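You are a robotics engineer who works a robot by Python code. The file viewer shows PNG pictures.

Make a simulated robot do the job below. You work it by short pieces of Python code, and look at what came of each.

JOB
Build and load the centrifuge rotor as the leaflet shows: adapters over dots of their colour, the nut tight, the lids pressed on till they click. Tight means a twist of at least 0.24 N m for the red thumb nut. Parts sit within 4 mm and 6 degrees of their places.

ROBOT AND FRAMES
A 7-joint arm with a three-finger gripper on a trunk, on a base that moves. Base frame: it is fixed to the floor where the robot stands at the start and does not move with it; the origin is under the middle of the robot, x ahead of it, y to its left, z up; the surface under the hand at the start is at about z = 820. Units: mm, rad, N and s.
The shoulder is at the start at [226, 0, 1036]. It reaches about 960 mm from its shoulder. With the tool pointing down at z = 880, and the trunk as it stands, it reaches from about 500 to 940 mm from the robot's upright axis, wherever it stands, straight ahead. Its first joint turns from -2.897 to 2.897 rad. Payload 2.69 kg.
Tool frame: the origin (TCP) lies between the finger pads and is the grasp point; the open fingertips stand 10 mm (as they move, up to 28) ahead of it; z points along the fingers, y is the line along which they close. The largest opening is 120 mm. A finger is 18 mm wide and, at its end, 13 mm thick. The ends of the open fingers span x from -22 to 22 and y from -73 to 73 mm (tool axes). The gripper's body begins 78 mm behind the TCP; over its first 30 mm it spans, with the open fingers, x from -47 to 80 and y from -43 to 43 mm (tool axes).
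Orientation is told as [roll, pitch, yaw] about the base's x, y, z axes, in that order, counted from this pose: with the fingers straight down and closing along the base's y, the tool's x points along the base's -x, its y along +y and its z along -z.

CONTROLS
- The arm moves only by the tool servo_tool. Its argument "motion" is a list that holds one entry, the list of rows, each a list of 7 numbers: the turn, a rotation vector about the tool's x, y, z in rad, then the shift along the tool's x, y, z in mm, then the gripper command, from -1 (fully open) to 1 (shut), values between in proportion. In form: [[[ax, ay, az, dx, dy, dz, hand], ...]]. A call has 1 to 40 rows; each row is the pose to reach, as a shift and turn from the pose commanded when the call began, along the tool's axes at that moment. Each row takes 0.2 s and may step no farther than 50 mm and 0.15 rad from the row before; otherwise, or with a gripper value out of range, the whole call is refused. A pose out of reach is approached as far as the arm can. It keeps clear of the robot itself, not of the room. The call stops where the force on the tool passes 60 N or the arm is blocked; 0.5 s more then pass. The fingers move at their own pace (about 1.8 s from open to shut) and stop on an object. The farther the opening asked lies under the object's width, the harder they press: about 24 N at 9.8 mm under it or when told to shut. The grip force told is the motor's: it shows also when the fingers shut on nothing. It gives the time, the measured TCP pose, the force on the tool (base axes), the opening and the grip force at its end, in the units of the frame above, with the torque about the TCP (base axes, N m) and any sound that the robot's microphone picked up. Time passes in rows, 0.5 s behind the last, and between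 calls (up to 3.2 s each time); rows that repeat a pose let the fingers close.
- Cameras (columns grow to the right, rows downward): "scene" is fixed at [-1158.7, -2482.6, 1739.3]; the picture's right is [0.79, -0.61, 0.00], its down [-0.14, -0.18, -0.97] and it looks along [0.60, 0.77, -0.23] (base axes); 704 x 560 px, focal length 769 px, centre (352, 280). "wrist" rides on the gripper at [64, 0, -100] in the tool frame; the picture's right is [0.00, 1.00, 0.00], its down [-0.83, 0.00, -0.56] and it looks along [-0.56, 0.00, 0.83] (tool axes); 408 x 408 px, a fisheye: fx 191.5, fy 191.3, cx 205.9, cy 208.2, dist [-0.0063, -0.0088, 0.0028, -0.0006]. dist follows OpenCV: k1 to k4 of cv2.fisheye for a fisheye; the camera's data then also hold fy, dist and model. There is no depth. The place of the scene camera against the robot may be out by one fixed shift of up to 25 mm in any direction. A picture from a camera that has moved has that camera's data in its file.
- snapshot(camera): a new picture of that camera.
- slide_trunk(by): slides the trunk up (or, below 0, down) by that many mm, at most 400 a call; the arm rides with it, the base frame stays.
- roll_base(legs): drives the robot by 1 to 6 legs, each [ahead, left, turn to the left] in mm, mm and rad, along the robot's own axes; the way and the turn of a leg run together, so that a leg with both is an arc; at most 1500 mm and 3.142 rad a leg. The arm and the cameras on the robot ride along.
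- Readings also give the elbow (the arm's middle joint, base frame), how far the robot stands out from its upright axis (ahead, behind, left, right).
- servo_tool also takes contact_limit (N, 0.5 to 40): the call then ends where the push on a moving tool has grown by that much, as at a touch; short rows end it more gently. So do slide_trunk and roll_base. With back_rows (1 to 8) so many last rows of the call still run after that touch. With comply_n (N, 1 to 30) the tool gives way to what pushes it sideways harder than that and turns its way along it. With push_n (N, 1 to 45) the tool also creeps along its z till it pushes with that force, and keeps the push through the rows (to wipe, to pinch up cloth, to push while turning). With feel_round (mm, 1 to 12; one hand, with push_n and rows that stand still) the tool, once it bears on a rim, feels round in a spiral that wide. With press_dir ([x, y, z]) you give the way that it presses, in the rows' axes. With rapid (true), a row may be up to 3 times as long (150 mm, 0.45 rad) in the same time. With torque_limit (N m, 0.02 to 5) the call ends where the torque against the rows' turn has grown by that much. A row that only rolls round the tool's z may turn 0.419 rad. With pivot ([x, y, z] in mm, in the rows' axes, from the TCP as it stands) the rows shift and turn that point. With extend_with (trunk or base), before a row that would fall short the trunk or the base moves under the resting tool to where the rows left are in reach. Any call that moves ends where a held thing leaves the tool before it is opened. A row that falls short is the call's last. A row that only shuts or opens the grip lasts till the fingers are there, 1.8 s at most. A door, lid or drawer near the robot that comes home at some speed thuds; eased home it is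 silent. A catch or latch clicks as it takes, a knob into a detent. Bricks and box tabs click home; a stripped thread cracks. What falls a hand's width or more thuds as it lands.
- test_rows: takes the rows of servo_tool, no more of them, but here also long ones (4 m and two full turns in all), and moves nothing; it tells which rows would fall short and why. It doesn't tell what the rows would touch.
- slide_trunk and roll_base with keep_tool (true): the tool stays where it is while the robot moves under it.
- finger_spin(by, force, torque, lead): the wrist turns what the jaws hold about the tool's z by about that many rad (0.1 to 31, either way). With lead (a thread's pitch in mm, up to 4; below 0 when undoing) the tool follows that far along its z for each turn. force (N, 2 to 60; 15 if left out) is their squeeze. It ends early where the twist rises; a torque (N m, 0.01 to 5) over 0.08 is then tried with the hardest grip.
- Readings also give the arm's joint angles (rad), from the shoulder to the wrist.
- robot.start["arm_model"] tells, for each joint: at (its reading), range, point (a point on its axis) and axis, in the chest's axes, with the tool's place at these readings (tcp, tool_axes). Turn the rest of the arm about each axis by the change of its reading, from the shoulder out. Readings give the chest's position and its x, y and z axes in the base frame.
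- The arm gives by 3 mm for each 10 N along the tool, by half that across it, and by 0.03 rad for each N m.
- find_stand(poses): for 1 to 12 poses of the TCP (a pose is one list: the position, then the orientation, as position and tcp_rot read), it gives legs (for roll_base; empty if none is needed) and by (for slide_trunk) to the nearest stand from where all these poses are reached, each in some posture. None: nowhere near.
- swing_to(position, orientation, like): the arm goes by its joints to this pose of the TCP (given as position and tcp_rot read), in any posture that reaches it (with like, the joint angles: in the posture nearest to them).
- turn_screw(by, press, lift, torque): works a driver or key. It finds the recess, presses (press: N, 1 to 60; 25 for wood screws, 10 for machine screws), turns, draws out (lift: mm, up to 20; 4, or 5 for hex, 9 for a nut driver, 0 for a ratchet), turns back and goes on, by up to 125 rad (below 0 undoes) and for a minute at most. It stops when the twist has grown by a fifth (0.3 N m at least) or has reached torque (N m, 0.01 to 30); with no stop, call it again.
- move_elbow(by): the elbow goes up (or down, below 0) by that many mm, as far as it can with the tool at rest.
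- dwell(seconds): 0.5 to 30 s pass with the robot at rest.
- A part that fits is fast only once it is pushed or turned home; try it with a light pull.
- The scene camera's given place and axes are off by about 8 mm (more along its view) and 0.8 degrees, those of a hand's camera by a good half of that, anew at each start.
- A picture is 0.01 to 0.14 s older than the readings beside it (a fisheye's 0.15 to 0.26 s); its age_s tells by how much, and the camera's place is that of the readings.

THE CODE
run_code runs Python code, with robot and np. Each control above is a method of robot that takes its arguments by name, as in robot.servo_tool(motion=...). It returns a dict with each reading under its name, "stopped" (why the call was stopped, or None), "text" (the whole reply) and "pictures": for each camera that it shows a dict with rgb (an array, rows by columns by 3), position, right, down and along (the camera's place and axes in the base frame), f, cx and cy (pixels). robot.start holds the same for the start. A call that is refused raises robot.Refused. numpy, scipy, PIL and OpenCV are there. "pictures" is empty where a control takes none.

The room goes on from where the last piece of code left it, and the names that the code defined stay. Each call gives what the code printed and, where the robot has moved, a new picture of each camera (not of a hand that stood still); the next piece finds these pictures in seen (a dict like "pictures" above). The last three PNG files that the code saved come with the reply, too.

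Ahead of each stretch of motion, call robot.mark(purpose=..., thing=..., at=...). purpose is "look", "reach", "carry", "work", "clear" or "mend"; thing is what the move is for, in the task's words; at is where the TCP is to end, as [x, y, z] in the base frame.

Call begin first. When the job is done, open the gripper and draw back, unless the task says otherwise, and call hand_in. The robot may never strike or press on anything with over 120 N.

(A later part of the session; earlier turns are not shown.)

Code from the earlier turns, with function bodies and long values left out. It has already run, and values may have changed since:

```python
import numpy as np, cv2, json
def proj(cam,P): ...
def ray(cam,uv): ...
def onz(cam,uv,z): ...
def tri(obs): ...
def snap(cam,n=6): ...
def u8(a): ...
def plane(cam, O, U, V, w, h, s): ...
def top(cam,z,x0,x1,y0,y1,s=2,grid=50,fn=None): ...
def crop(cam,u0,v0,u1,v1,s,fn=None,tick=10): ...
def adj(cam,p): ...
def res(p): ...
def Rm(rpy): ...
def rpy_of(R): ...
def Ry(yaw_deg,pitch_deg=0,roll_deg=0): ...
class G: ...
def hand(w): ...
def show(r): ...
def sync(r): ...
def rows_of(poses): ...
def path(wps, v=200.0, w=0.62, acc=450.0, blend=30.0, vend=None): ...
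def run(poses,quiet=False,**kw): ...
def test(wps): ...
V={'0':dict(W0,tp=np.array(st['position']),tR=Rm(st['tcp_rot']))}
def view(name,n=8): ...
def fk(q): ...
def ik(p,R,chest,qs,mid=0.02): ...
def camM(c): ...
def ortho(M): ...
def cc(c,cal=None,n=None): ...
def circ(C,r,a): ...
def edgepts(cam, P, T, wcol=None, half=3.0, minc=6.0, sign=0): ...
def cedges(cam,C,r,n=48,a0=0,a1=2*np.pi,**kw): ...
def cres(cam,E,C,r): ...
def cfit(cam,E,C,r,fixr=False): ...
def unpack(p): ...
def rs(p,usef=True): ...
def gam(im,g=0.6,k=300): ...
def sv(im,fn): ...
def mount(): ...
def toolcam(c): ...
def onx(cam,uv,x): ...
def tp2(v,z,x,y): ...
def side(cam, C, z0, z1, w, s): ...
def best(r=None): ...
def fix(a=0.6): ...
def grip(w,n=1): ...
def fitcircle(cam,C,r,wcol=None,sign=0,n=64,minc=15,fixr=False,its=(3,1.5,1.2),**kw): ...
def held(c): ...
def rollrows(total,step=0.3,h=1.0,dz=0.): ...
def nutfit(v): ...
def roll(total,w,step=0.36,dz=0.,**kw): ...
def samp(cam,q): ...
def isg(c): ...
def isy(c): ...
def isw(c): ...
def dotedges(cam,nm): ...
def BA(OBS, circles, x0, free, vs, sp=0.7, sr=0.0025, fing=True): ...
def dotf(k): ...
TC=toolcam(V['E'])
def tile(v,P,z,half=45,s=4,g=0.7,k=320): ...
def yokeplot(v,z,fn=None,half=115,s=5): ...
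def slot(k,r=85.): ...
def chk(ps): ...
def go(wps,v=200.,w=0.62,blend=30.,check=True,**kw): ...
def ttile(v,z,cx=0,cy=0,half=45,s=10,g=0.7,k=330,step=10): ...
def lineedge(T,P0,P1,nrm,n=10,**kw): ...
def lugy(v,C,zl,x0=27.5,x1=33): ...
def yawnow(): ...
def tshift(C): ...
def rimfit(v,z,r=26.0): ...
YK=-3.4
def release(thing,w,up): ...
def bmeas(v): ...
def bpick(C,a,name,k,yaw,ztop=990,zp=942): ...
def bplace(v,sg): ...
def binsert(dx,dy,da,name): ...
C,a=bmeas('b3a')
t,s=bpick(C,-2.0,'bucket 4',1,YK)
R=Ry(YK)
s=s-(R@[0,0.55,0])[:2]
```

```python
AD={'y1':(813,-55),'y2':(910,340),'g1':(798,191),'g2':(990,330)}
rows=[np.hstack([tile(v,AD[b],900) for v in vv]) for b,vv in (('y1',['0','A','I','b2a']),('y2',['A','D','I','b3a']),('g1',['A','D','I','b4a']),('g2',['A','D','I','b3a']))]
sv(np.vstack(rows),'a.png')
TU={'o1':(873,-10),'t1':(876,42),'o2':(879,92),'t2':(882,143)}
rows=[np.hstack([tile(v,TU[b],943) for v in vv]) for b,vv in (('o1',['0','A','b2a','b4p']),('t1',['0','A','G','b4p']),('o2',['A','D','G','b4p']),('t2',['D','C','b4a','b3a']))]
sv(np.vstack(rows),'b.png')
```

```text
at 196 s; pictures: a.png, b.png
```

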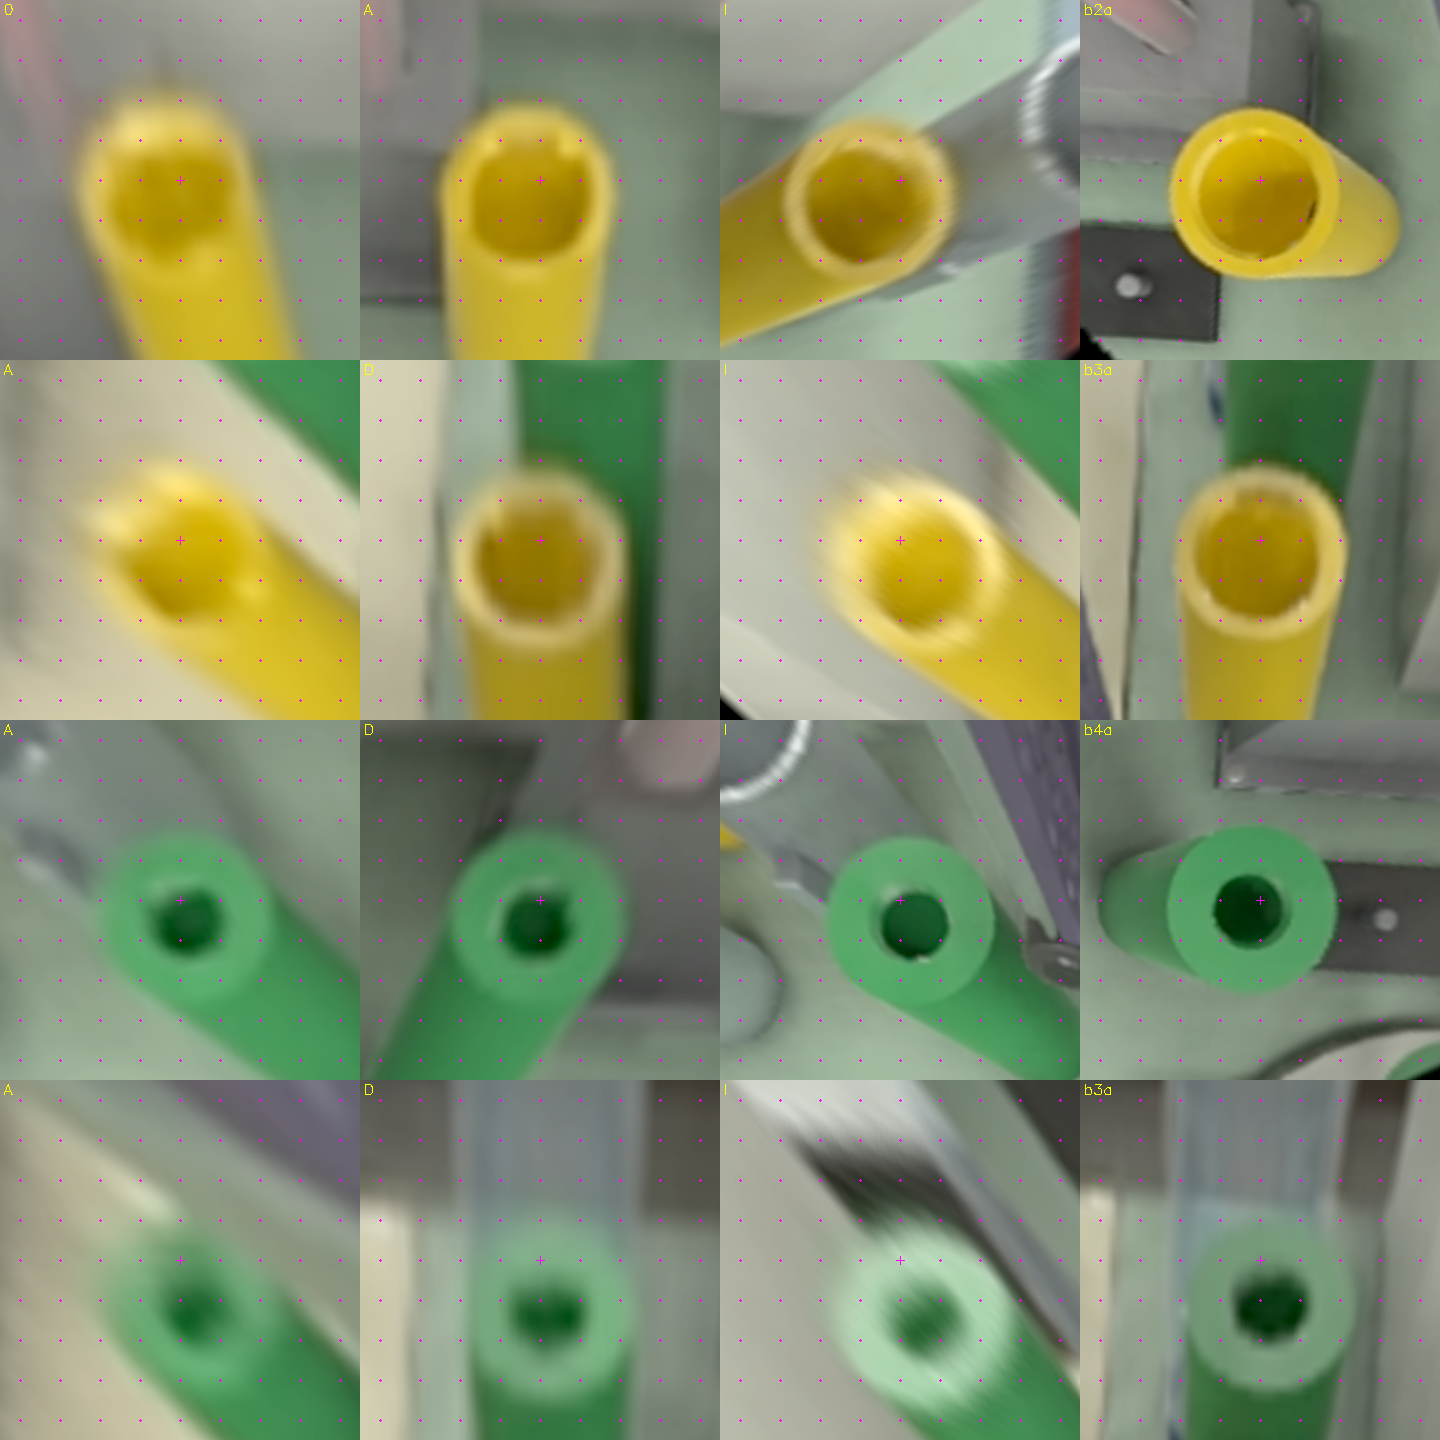

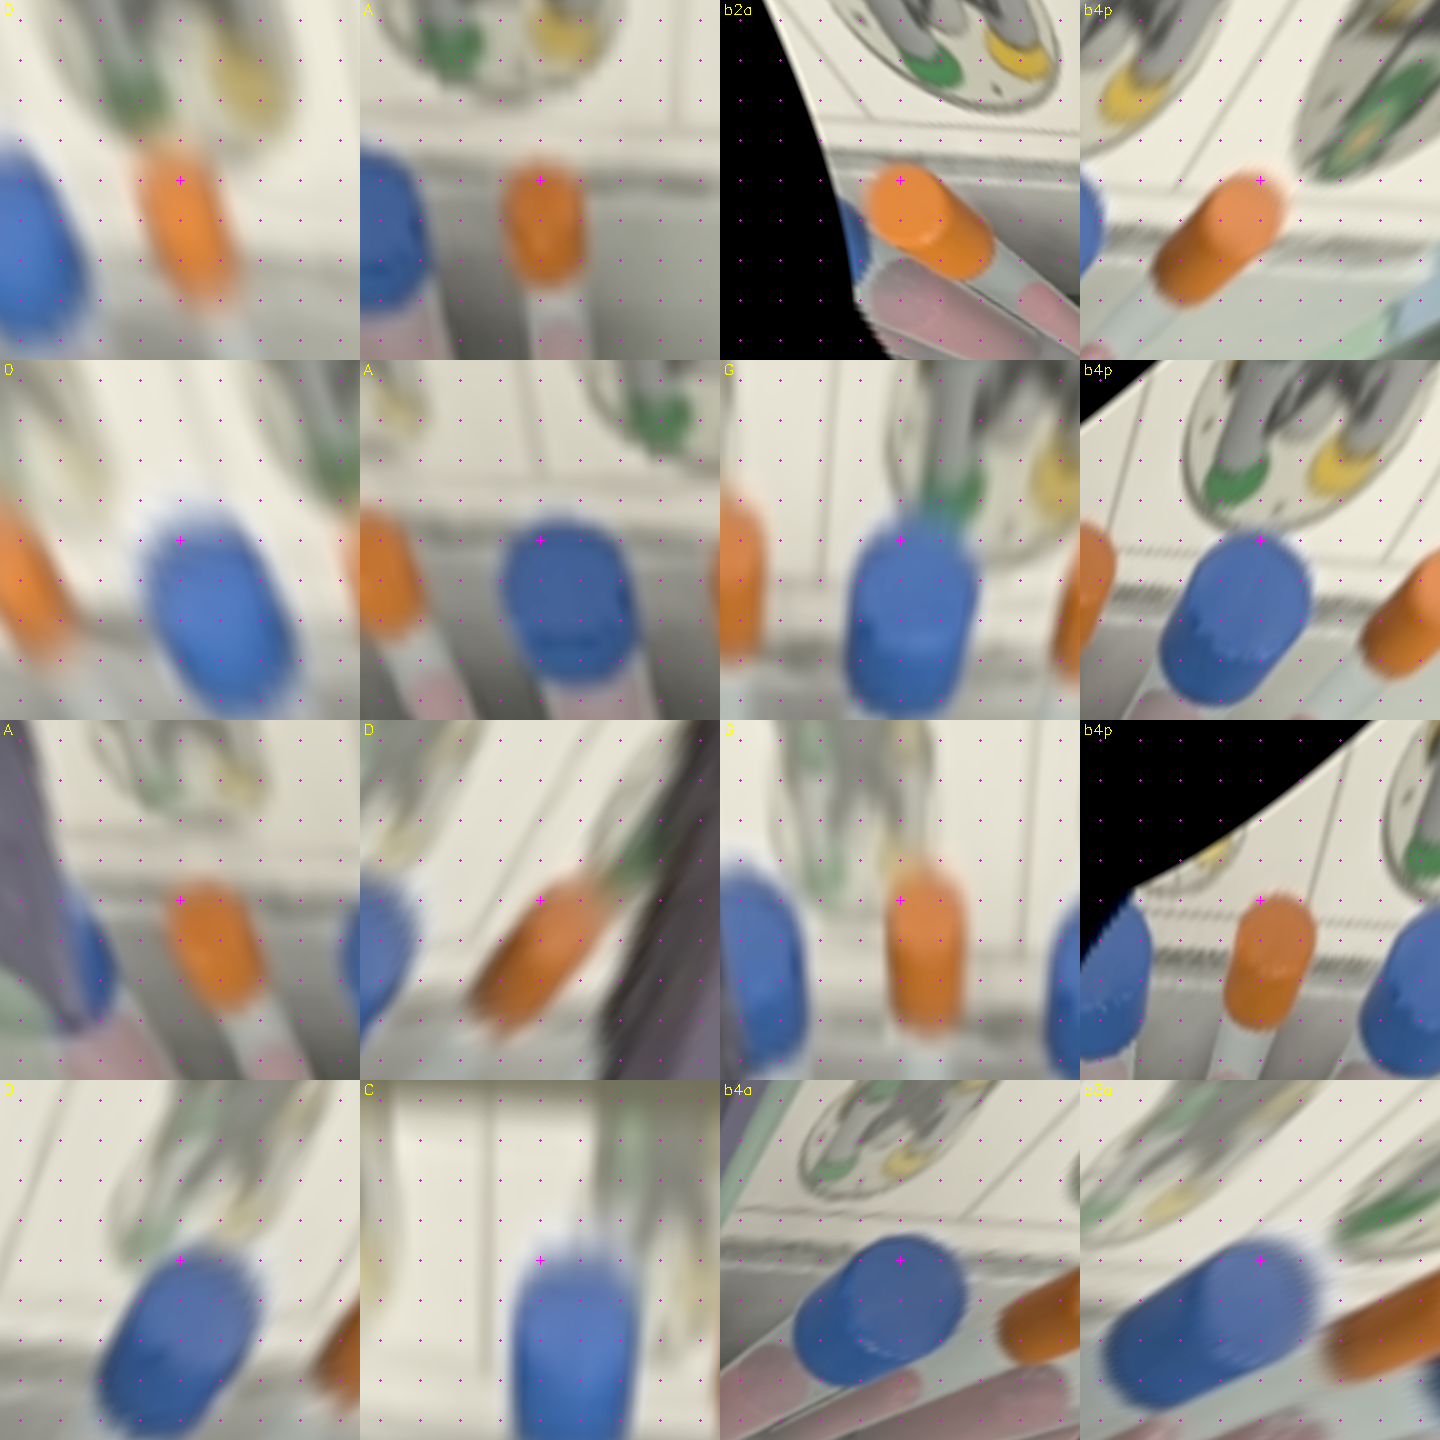

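```python
AD={'y1':(810.5,-53),'y2':(907.5,340),'g1':(795.5,192),'g2':(980,327)}
release('bucket 4',64,975)
robot.mark(purpose='reach',thing='yellow adapter',at=[*AD['y2'],913])
r=go([([G.p[0],G.p[1],980],None,None),([*AD['y2'],975],Ry(YK),60),([*AD['y2'],938],None,None)],v=190,blend=25); c=view('y2a',10)
def afit(v,z,col,r=21.0,a0=70,a1=290):
    T=held(V[v]); C=[0,0,z]
    for it in range(3):
        Co,ro,E,e=fitcircle(T,C,r,None,0,its=(2.5,1.2),minc=10,a0=np.radians(a0),a1=np.radians(a1))
        z=(C[2]-TC['position'][2])*r/ro+TC['position'][2]; C=np.r_[(Co[:2]-TC['position'][:2])*r/ro+TC['position'][:2],z]
    print(v,'top',C.round(2),len(E),round(e,2),'base',(V[v]['tp']+V[v]['tR']@C).round(1)); return C
C=afit('y2a',40,'y'); sv(ttile('y2a',C[2]),'a.png')
```

```text
t 199.7 pos [907.2, 340.4, 938.4] rpy [-0.3  0.2 -3.4] F [0.3, -0.6, 0.1] T [0.0, 0.01, 0.01] w 59.5 gf 0.0 stop None
   q [0.356, 1.861, -1.531, 1.237, -1.307, 1.705, -2.178] elbow [660.7, 81.0, 1118.4]
   > joints allow a turn about the tool's z of: [5.236, -0.698]
   err [-0.3  0.4  0.4] [-0.27  0.25 -0.04]
y2a top [ 1.87 -0.62 37.51] 64 0.09 base [905.1 339.7 900.9]
at 200 s; pictures: scene, wrist, a.png
```

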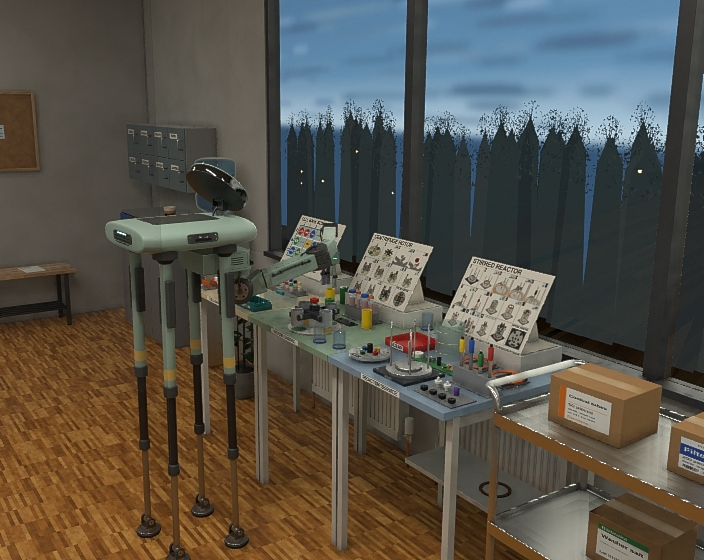

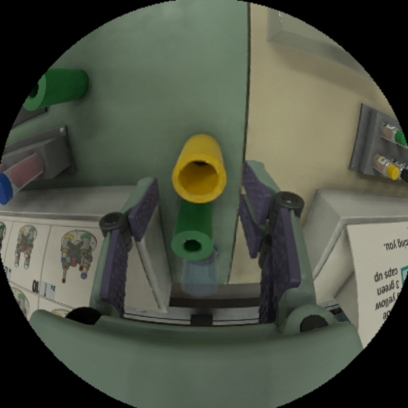

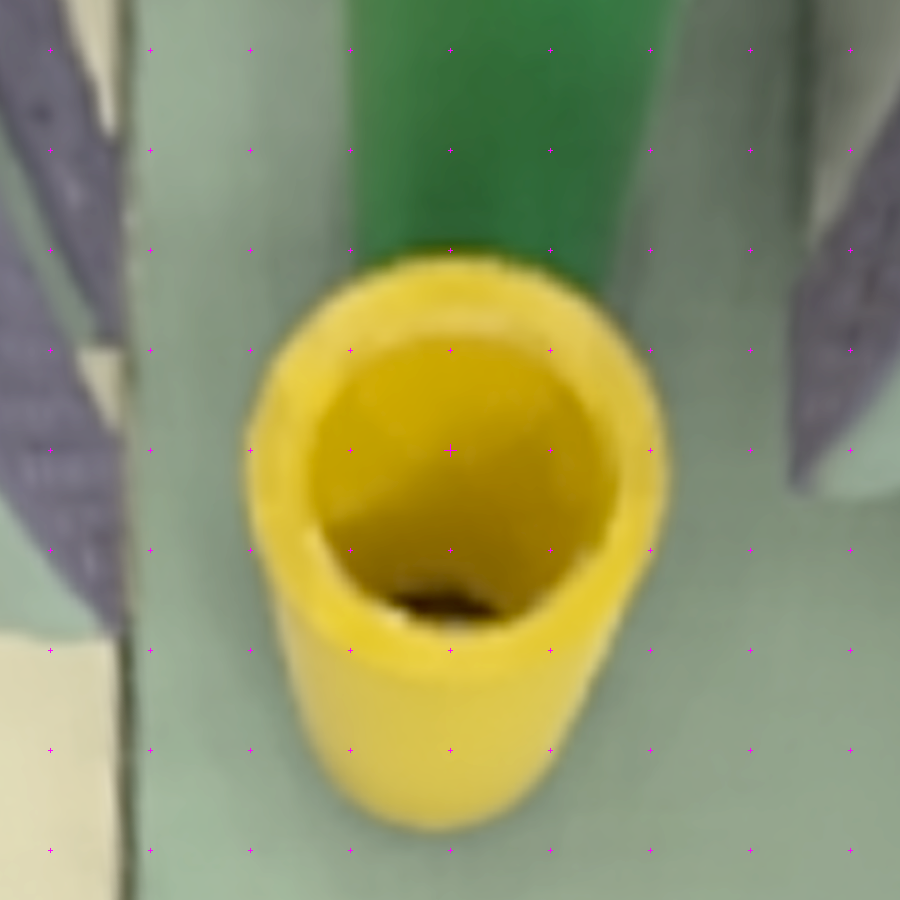

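```python
def apick(C,zt=913.8):
    fix(0.4); t=tshift([C[0],C[1]-0.55])
    go([([t[0],t[1],928],Ry(yawnow()),None),([t[0],t[1],zt],None,52)],v=70,blend=6,quiet=True); grip(0); return t
BK={k:slot(k) for k in range(4)}
def overb(k,R): return BK[k]-(R@[0,0.55,0])[:2]
t=apick([1.0,-0.65]); c=view('y2g',6)
R=Ry(YK); s=overb(1,R); robot.mark(purpose='carry',thing='yellow adapter',at=[*s,945])
r=go([([t[0],t[1],1030],None,None),([s[0],s[1],1035],R,None),([s[0],s[1],1016],None,None)],v=180,blend=25); c=view('y2p',10)
Cg=afit('y2g',15,'y',21.3,100,260); Cp=afit('y2p',15,'y',21.3,120,240)
sv(ttile('y2p',V['y2p']['tp'][2]-914,cx=10,half=50,s=10),'a.png')
```

```text
t 201.9 pos [906.4, 338.6, 913.7] rpy [ 0.2 -0.1 -3.4] F [-0.1, 0.7, 0.7] T [0.0, -0.02, -0.01] w 42.0 gf 23.6 stop None
   q [0.377, 1.831, -1.546, 1.286, -1.328, 1.663, -2.161] elbow [663.2, 75.7, 1106.9]
   > mean force: [0.09, -0.14, 0.06]
   > joints allow a turn about the tool's z of: [5.236, -0.873]
   err [ 0.2 -0.4 -0.1] [ 0.17 -0.07  0.02]
t 205.4 pos [638.1, 161.8, 1013.3] rpy [ 0.2 -0.1 -3.4] F [0.7, -0.4, -0.1] T [0.02, -0.01, -0.02] w 42.0 gf 24.0 stop None
   q [1.237, 1.883, -0.995, 2.194, -0.967, 1.812, -1.957] elbow [465.9, -137.7, 1143.3]
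   > joints allow a turn about the tool's z of: [0.524, -1.047]
   err [-0.9  1.3 -2.7] [ 0.17 -0.07  0.02]
y2g top [-1.35  0.46 14.8 ] 62 0.11 base [907.8 339.  898.9]
y2p top [ 0.71  0.51 12.22] 64 0.08 base [ 637.4  162.4 1001.1]
at 205 s; pictures: scene, wrist, a.png
```

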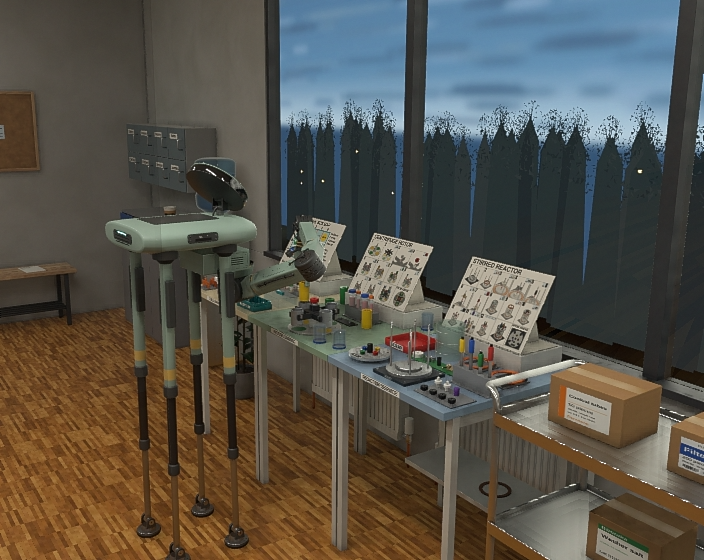

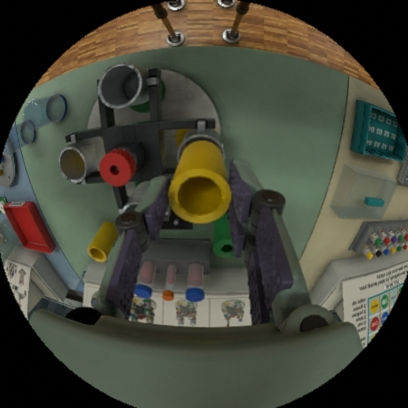

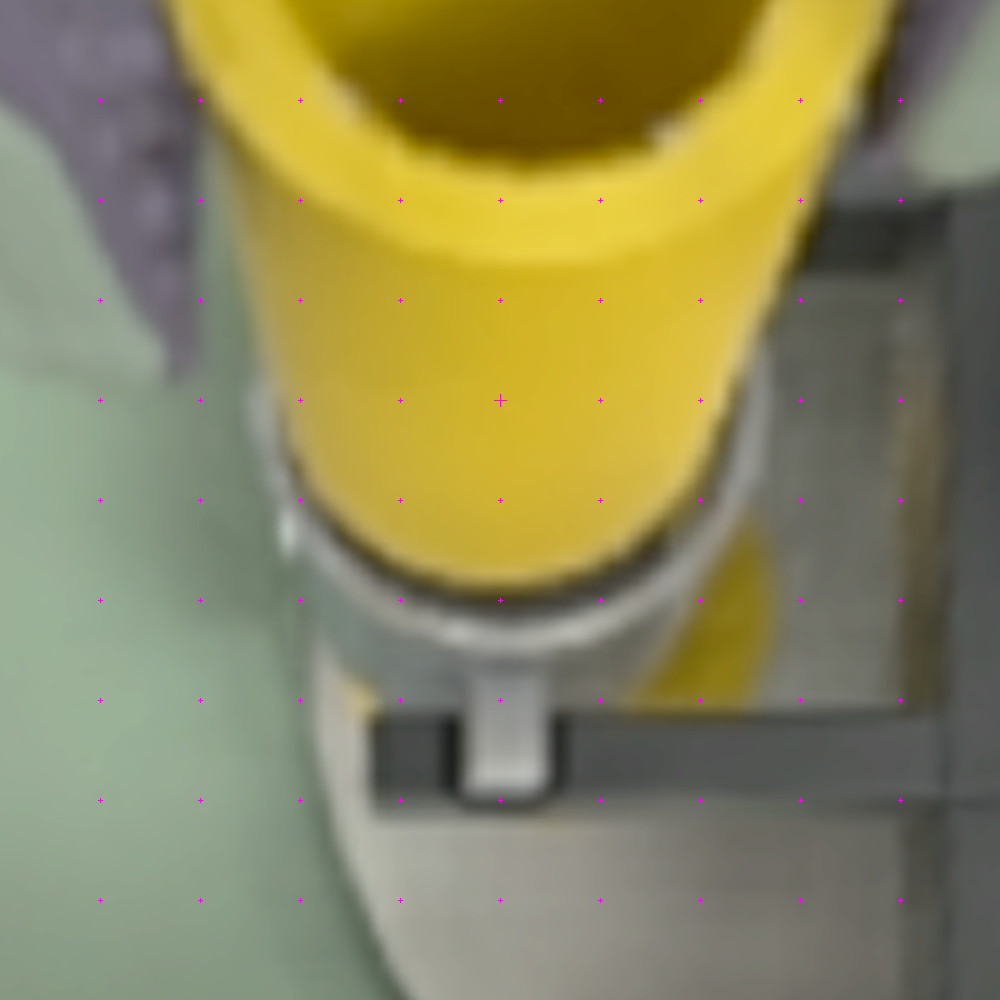

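```python
def brim(v,C0=(0,0),zr=None,a=80):
    T=held(V[v]); z=V[v]['tp'][2]-914 if zr is None else zr
    Co,_,E,e=fitcircle(T,[C0[0],C0[1],z],25.8,[1,1,1],-1,its=(2,1.2,1),minc=10,fixr=True,a0=np.radians(-a),a1=np.radians(a))
    Ci,_,E2,e2=fitcircle(T,Co,23.0,[1,1,1],1,its=(1.2,1),minc=10,fixr=True,a0=np.radians(-60),a1=np.radians(60))
    print(v,'rim outer',Co.round(2),len(E),round(e,2),'inner',Ci.round(2),len(E2),round(e2,2)); return (Co+Ci)/2
def abot(v,z,col,r=21.3,a=55):
    T=held(V[v]); wc=[1,1,-1.5] if col=='y' else [-1,1.5,-0.5]
    C,_,E,e=fitcircle(T,[0,0.5,z],r,wc,-1,its=(2.5,1.2,1),minc=8,fixr=True,a0=np.radians(-a),a1=np.radians(a)); print(v,'bottom',C.round(2),len(E),round(e,2)); return C
Cb=brim('y2p'); Ca=abot('y2p',93.3,'y'); abot('y2g',93.3,'y')
def ainsert(d,zend=941,lim=6,zfast=None):
    t=tshift(d)
    return go([([t[0],t[1],G.p[2]-3],None,None),([t[0],t[1],zend],None,None)],v=25,blend=2,contact_limit=lim)
d=(Cb-Ca)[:2]; print(d)
if np.abs(d).max()<3: r=ainsert(d)
```

```text
y2p rim outer [-0.55 -1.05 99.3 ] 59 0.11 inner [-0.59 -1.02 99.3 ] 63 0.06
y2p bottom [-1.39  0.22 93.3 ] 64 0.07
y2g bottom [-1.71  0.24 93.3 ] 64 0.03
[ 0.8203139  -1.24765561]
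t 209.2 pos [639.0, 159.3, 945.2] rpy [ 0.2 -0.1 -3.4] F [-0.4, 0.5, 1.0] T [0.0, 0.01, -0.03] w 42.0 gf 23.5 stop stopped in row 16: the force on the tool changed by as much as was asked; the commanded pose now lies on the row's line, as far along as the tool got
   q [1.257, 1.794, -1.134, 2.32, -1.107, 1.721, -1.934] elbow [465.2, -148.4, 1111.2]
   > joints allow a turn about the tool's z of: [1.047, -1.047]
   > stopped in row 16: the force on the tool changed by as much as was asked; the commanded pose now lies on the row's line, as far along as the tool got
   err [0. 0. 0.] [0. 0. 0.]
at 209 s; pictures: scene, wrist
```

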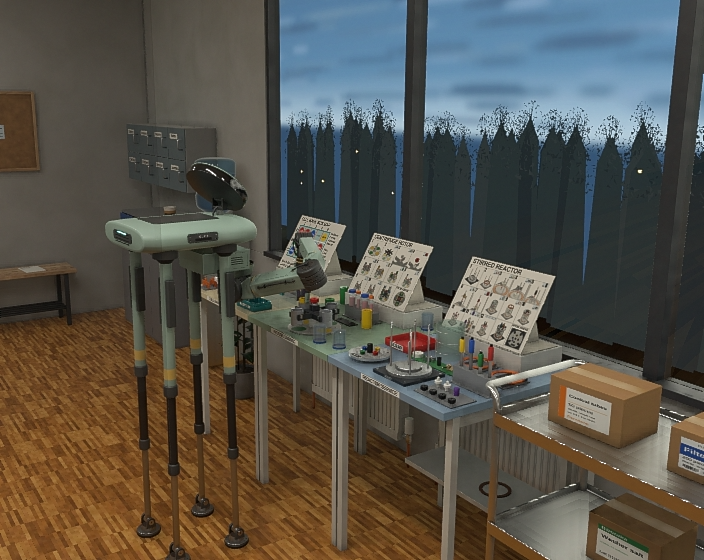

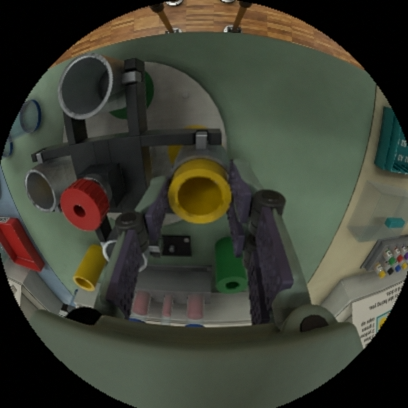

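```python
c=view('y2s',6); print(afit('y2s',15,'y',21.3,100,260))
release('yellow adapter',56,990)
robot.mark(purpose='reach',thing='yellow adapter',at=[*AD['y1'],914])
r=go([([G.p[0],G.p[1],998],None,None),([*AD['y1'],992],Ry(YK),58),([*AD['y1'],938],None,None)],v=190,blend=22); c=view('y1a',10)
C=afit('y1a',40,'y',21.3); sv(ttile('y1a',C[2],s=6),'a.png')
```

```text
y2s top [-0.37  0.52 13.47] 62 0.11 base [639.4 159.8 931.7]
[-0.37199656  0.51582492 13.47135657]
t 213.1 pos [811.6, -52.7, 939.6] rpy [ 0.3  0.1 -3.4] F [0.0, -0.3, -0.2] T [0.01, 0.01, -0.01] w 57.5 gf 0.0 stop None
   q [1.244, 1.787, -1.375, 1.576, -1.344, 1.759, -2.709] elbow [471.1, -149.0, 1101.3]
   > joints allow a turn about the tool's z of: [3.491, -0.175]
   err [1.1 0.3 1.6] [0.29 0.1  0.02]
y1a top [ 1.15  0.37 39.8 ] 64 0.1 base [810.4 -52.1 899.8]
at 213 s; pictures: scene, wrist, a.png
```

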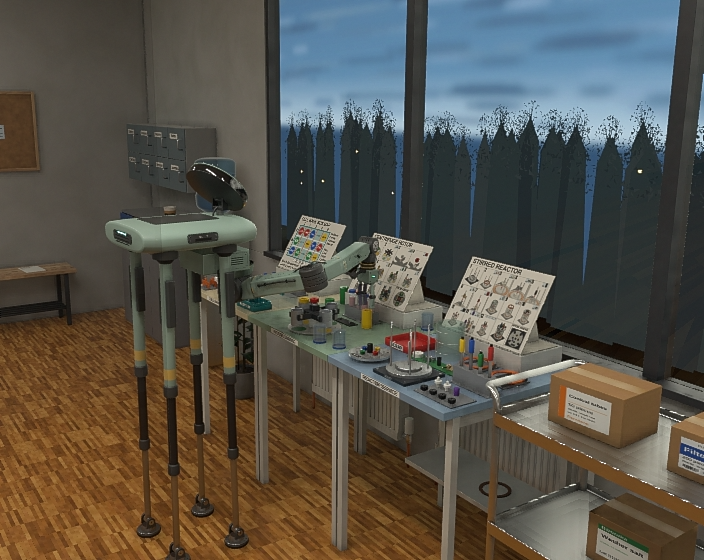

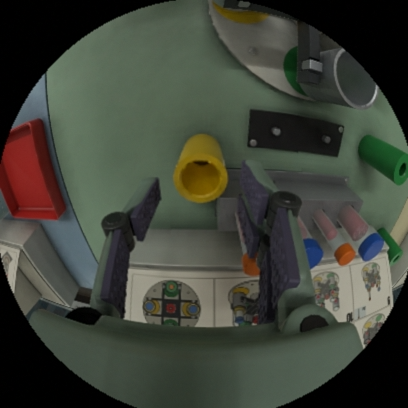

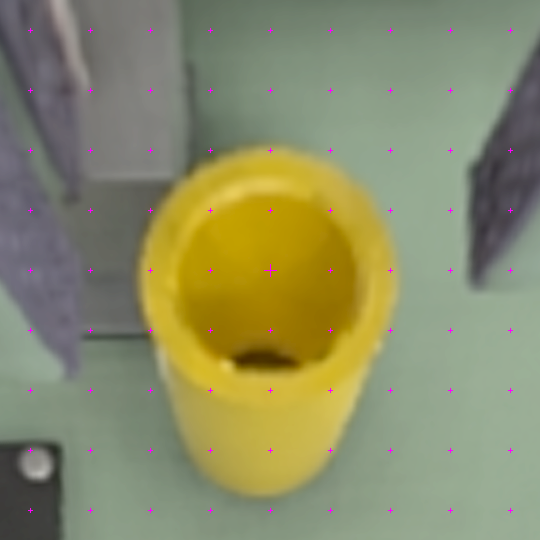

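```python
def adeliver(C,name,col,k,yaw,thing,ztop=1035):
    t=apick(C)
    R=Ry(yaw); s=overb(k,R); robot.mark(purpose='carry',thing=thing,at=[*s,945])
    go([([t[0],t[1],ztop-5],None,None),([s[0],s[1],ztop],R,None),([s[0],s[1],1015],None,None)],v=180,blend=22); c=view(name+'p',10)
    sv(ttile(name+'p',V[name+'p']['tp'][2]-914,cx=10,half=50,s=7),'a.png')
    Cb=brim(name+'p'); Ca=abot(name+'p',93.3,col); d=(Cb-Ca)[:2]; print('offset',d); return d
d=adeliver([0.9,0.37],'y1','y',3,YK,'yellow adapter')
if np.abs(d).max()<2.6: r=ainsert(d)
```

```text
t 214.8 pos [808.0, -52.3, 912.7] rpy [ 0.2 -0.2 -3.4] F [0.3, -1.0, 0.1] T [0.01, 0.01, -0.03] w 41.6 gf 23.6 stop None
   q [1.258, 1.756, -1.403, 1.614, -1.377, 1.723, -2.695] elbow [467.4, -154.8, 1089.4]
   > mean force: [-0.15, 0.09, -0.17]
   > joints allow a turn about the tool's z of: [4.014, -0.175]
   err [-2.   0.8 -1.1] [ 0.16 -0.18 -0.05]
t 217.6 pos [627.9, -7.2, 1014.1] rpy [-0.3 -0.1 -3.3] F [-0.1, 0.1, 0.1] T [0.03, 0.02, 0.0] w 41.6 gf 23.8 stop None
   q [1.649, 1.843, -1.042, 2.093, -1.054, 1.864, -2.489] elbow [328.6, -173.9, 1129.4]
   > joints allow a turn about the tool's z of: [0.524, -0.524]
   err [-1.   2.  -0.9] [-0.35 -0.04  0.08]
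y1p rim outer [ -0.74  -0.53 100.1 ] 41 0.14 inner [ -0.83  -0.73 100.1 ] 59 0.11
y1p bottom [-0.5  -0.24 93.3 ] 64 0.06
offset [-0.28478682 -0.38662077]
t 221.3 pos [629.8, -10.2, 946.6] rpy [-0.3 -0.1 -3.3] F [0.0, -0.7, 0.6] T [0.0, 0.03, 0.0] w 41.6 gf 23.7 stop stopped in row 15: the force on the tool changed by as much as was asked; the commanded pose now lies on the row's line, as far along as the tool got
   q [1.696, 1.812, -1.196, 2.203, -1.155, 1.719, -2.501] elbow [316.5, -177.2, 1113.2]
   > joints allow a turn about the tool's z of: [0.873, -0.524]
   > stopped in row 15: the force on the tool changed by as much as was asked; the commanded pose now lies on the row's line, as far along as the tool got
   err [0. 0. 0.] [0. 0. 0.]
at 221 s; pictures: scene, wrist, a.png
```

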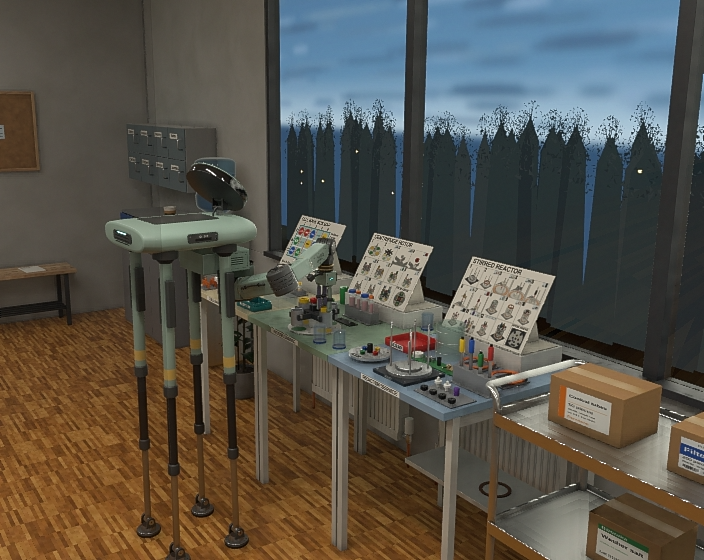

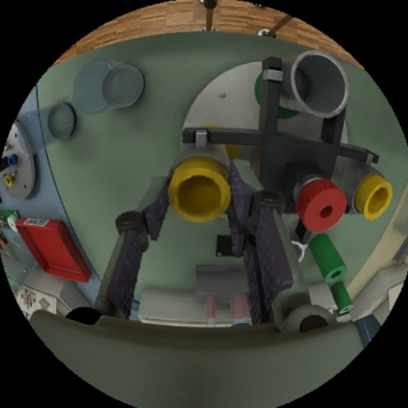

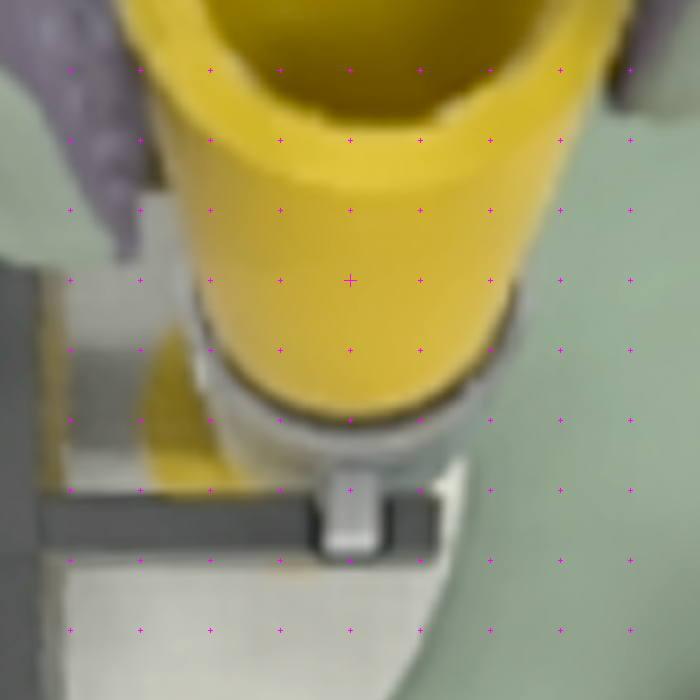

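```python
c=view('y1s',6); afit('y1s',15,'y',21.3,100,260)
release('yellow adapter',56,990)
robot.mark(purpose='reach',thing='green adapter',at=[*AD['g1'],914])
r=go([([G.p[0],G.p[1],1000],None,None),([*AD['g1'],992],Ry(YK),58),([*AD['g1'],938],None,None)],v=190,blend=22); c=view('g1a',10)
C=afit('g1a',40,'g',21.3); sv(ttile('g1a',C[2],s=6),'a.png')
```

```text
y1s top [ 0.16  0.2  14.2 ] 60 0.07 base [629.7 -10.1 932.4]
t 225.2 pos [794.3, 193.1, 936.2] rpy [ 0.1  0.3 -3.6] F [0.2, -0.2, -0.4] T [0.04, -0.02, 0.04] w 57.8 gf 0.1 stop None
   q [0.923, 1.922, -1.424, 1.826, -1.189, 1.618, -2.145] elbow [556.3, -77.4, 1142.7]
   > joints allow a turn about the tool's z of: [5.236, -0.873]
   err [-1.2  1.1 -1.8] [ 0.14  0.34 -0.15]
g1a top [-0.53 -3.19 38.59] 37 0.12 base [794.4 190.  897.6]
at 225 s; pictures: scene, wrist, a.png
```

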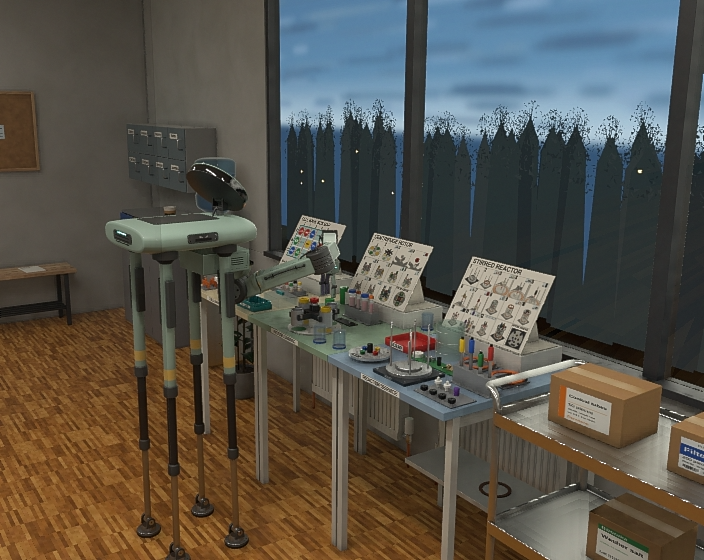

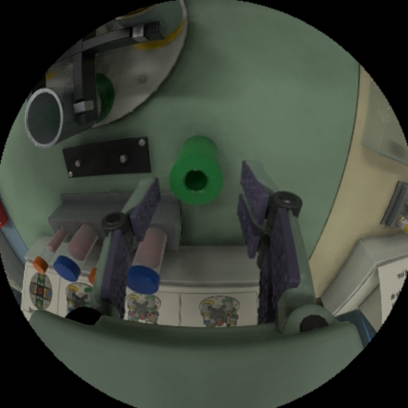

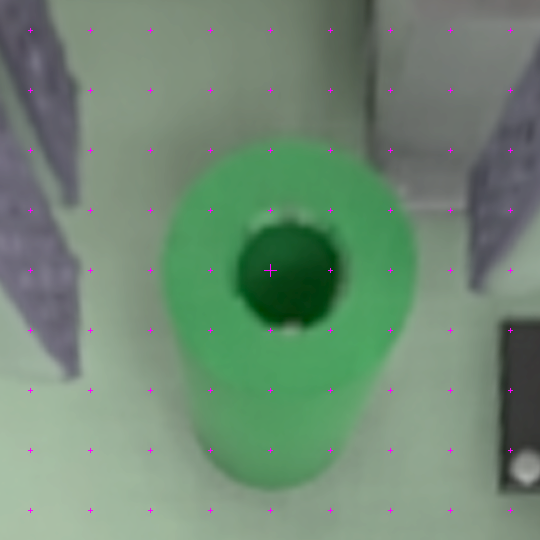

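```python
def adeliver(C,name,col,k,yaw,thing,ztop=1035,via=None):
    t=apick(C,G.p[2]-(C[2]-14.3))
    R=Ry(yaw); s=overb(k,R); robot.mark(purpose='carry',thing=thing,at=[*s,945])
    go([([t[0],t[1],ztop-5],None,None)]+([(v_,None,None) for v_ in via] if via else [])+[([s[0],s[1],ztop],R,None),([s[0],s[1],1015],None,None)],v=180,blend=22); c=view(name+'p',10)
    sv(ttile(name+'p',V[name+'p']['tp'][2]-914,cx=10,half=50,s=7),'a.png')
    Cb=brim(name+'p'); Ca=abot(name+'p',93.0,col); d=(Cb-Ca)[:2]; print('offset',d); return d
d=adeliver([-0.4,-3.2,38.3],'g1','g',2,YK,'green adapter',ztop=1056)
```

```text
t 227.3 pos [794.8, 189.3, 914.7] rpy [ 0.3 -0.1 -3.5] F [-1.1, -0.7, -0.2] T [0.02, 0.0, 0.0] w 42.3 gf 23.1 stop None
   q [0.935, 1.894, -1.454, 1.855, -1.229, 1.585, -2.14] elbow [557.6, -85.5, 1134.0]
   > mean force: [-0.17, 0.09, 0.02]
   > joints allow a turn about the tool's z of: [5.236, -0.873]
   err [-0.4  0.8  0.7] [ 0.28 -0.13 -0.05]
t 230.6 pos [547.4, 81.3, 1014.5] rpy [ 0.2 -0.1 -3.5] F [-0.2, 0.6, -0.7] T [0.01, -0.02, 0.0] w 42.3 gf 23.5 stop None
   q [1.693, 1.854, -0.838, 2.374, -0.827, 1.815, -2.194] elbow [310.4, -171.6, 1141.1]
   > joints allow a turn about the tool's z of: [0.349, -0.873]
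   err [-1.7  0.6 -0.5] [ 0.16 -0.12 -0.09]
g1p rim outer [  0.61   0.16 100.5 ] 42 0.13 inner [  0.79   0.21 100.5 ] 49 0.13
g1p bottom [ 0.3   0.21 93.  ] 64 0.05
offset [ 0.40223685 -0.02648494]
at 231 s; pictures: scene, wrist, a.png
```

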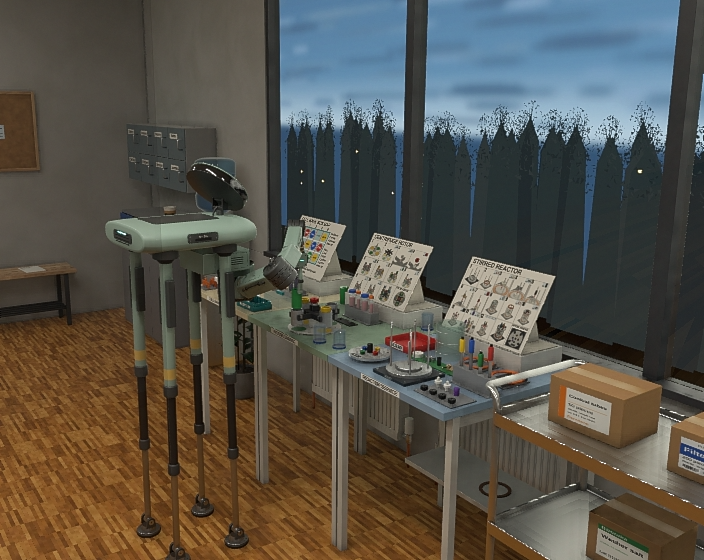

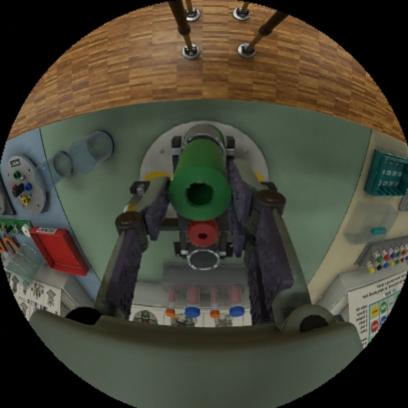

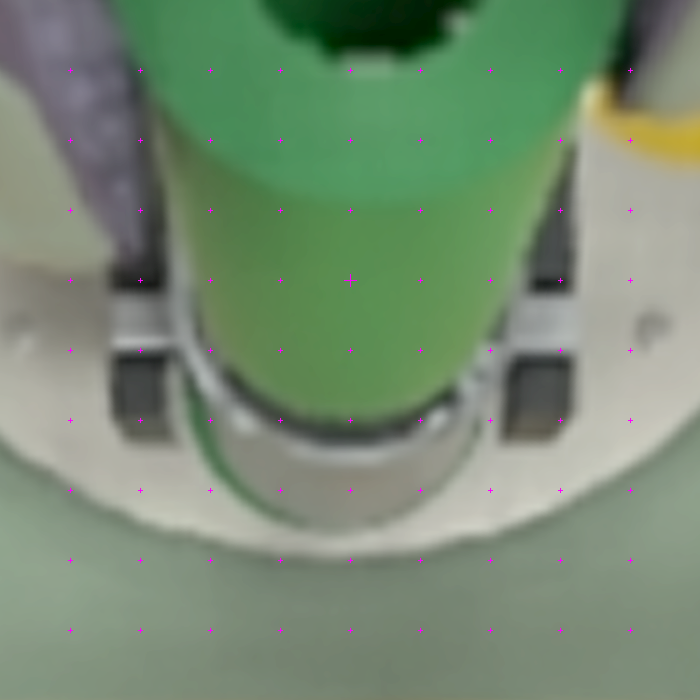

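```python
r=ainsert(d); c=view('g1s',6); afit('g1s',15,'g',21.3,100,260)
test([(np.array([700,200,1000]),Ry(YK)),(np.array([980,327,960]),Ry(YK)),(np.array([980,327,913]),Ry(YK)),(np.array([975,327,1030]),Ry(YK))])
```

```text
t 234.3 pos [548.7, 81.7, 945.4] rpy [ 0.3 -0.2 -3.5] F [0.5, -0.4, 1.1] T [-0.04, -0.03, -0.04] w 42.3 gf 23.5 stop stopped in row 15: the force on the tool changed by as much as was asked; the commanded pose now lies on the row's line, as far along as the tool got
   q [1.702, 1.763, -0.993, 2.508, -0.986, 1.73, -2.168] elbow [307.5, -180.7, 1102.3]
   > joints allow a turn about the tool's z of: [0.698, -0.873]
   > stopped in row 15: the force on the tool changed by as much as was asked; the commanded pose now lies on the row's line, as far along as the tool got
   err [0. 0. 0.] [0. 0. 0.]
g1s top [ 2.75  0.58 12.48] 47 0.12 base [546.   82.5 932.9]
every row is in reach
at 234 s; pictures: scene, wrist
```

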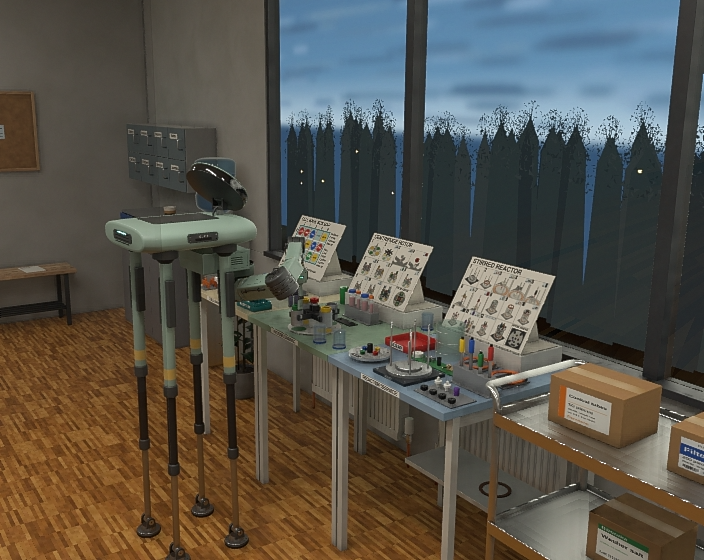

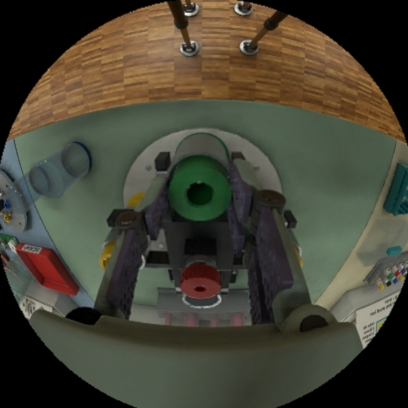

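```python
sv(np.hstack([gam(top(cc(V[v]),893,900,1120,230,400,3,10),0.7,320) for v in ('y2a','b4a','b3a')]),'a.png')
sv(np.hstack([gam(top(cc(V[v]),822,900,1120,230,400,3,10),0.7,320) for v in ('y2a','b4a','b3a')]),'b.png')
sv(gam(crop(V['y2a'],100,180,260,330,7),0.7,320),'c.png')
```

```text
at 234 s; pictures: a.png, b.png, c.png
```

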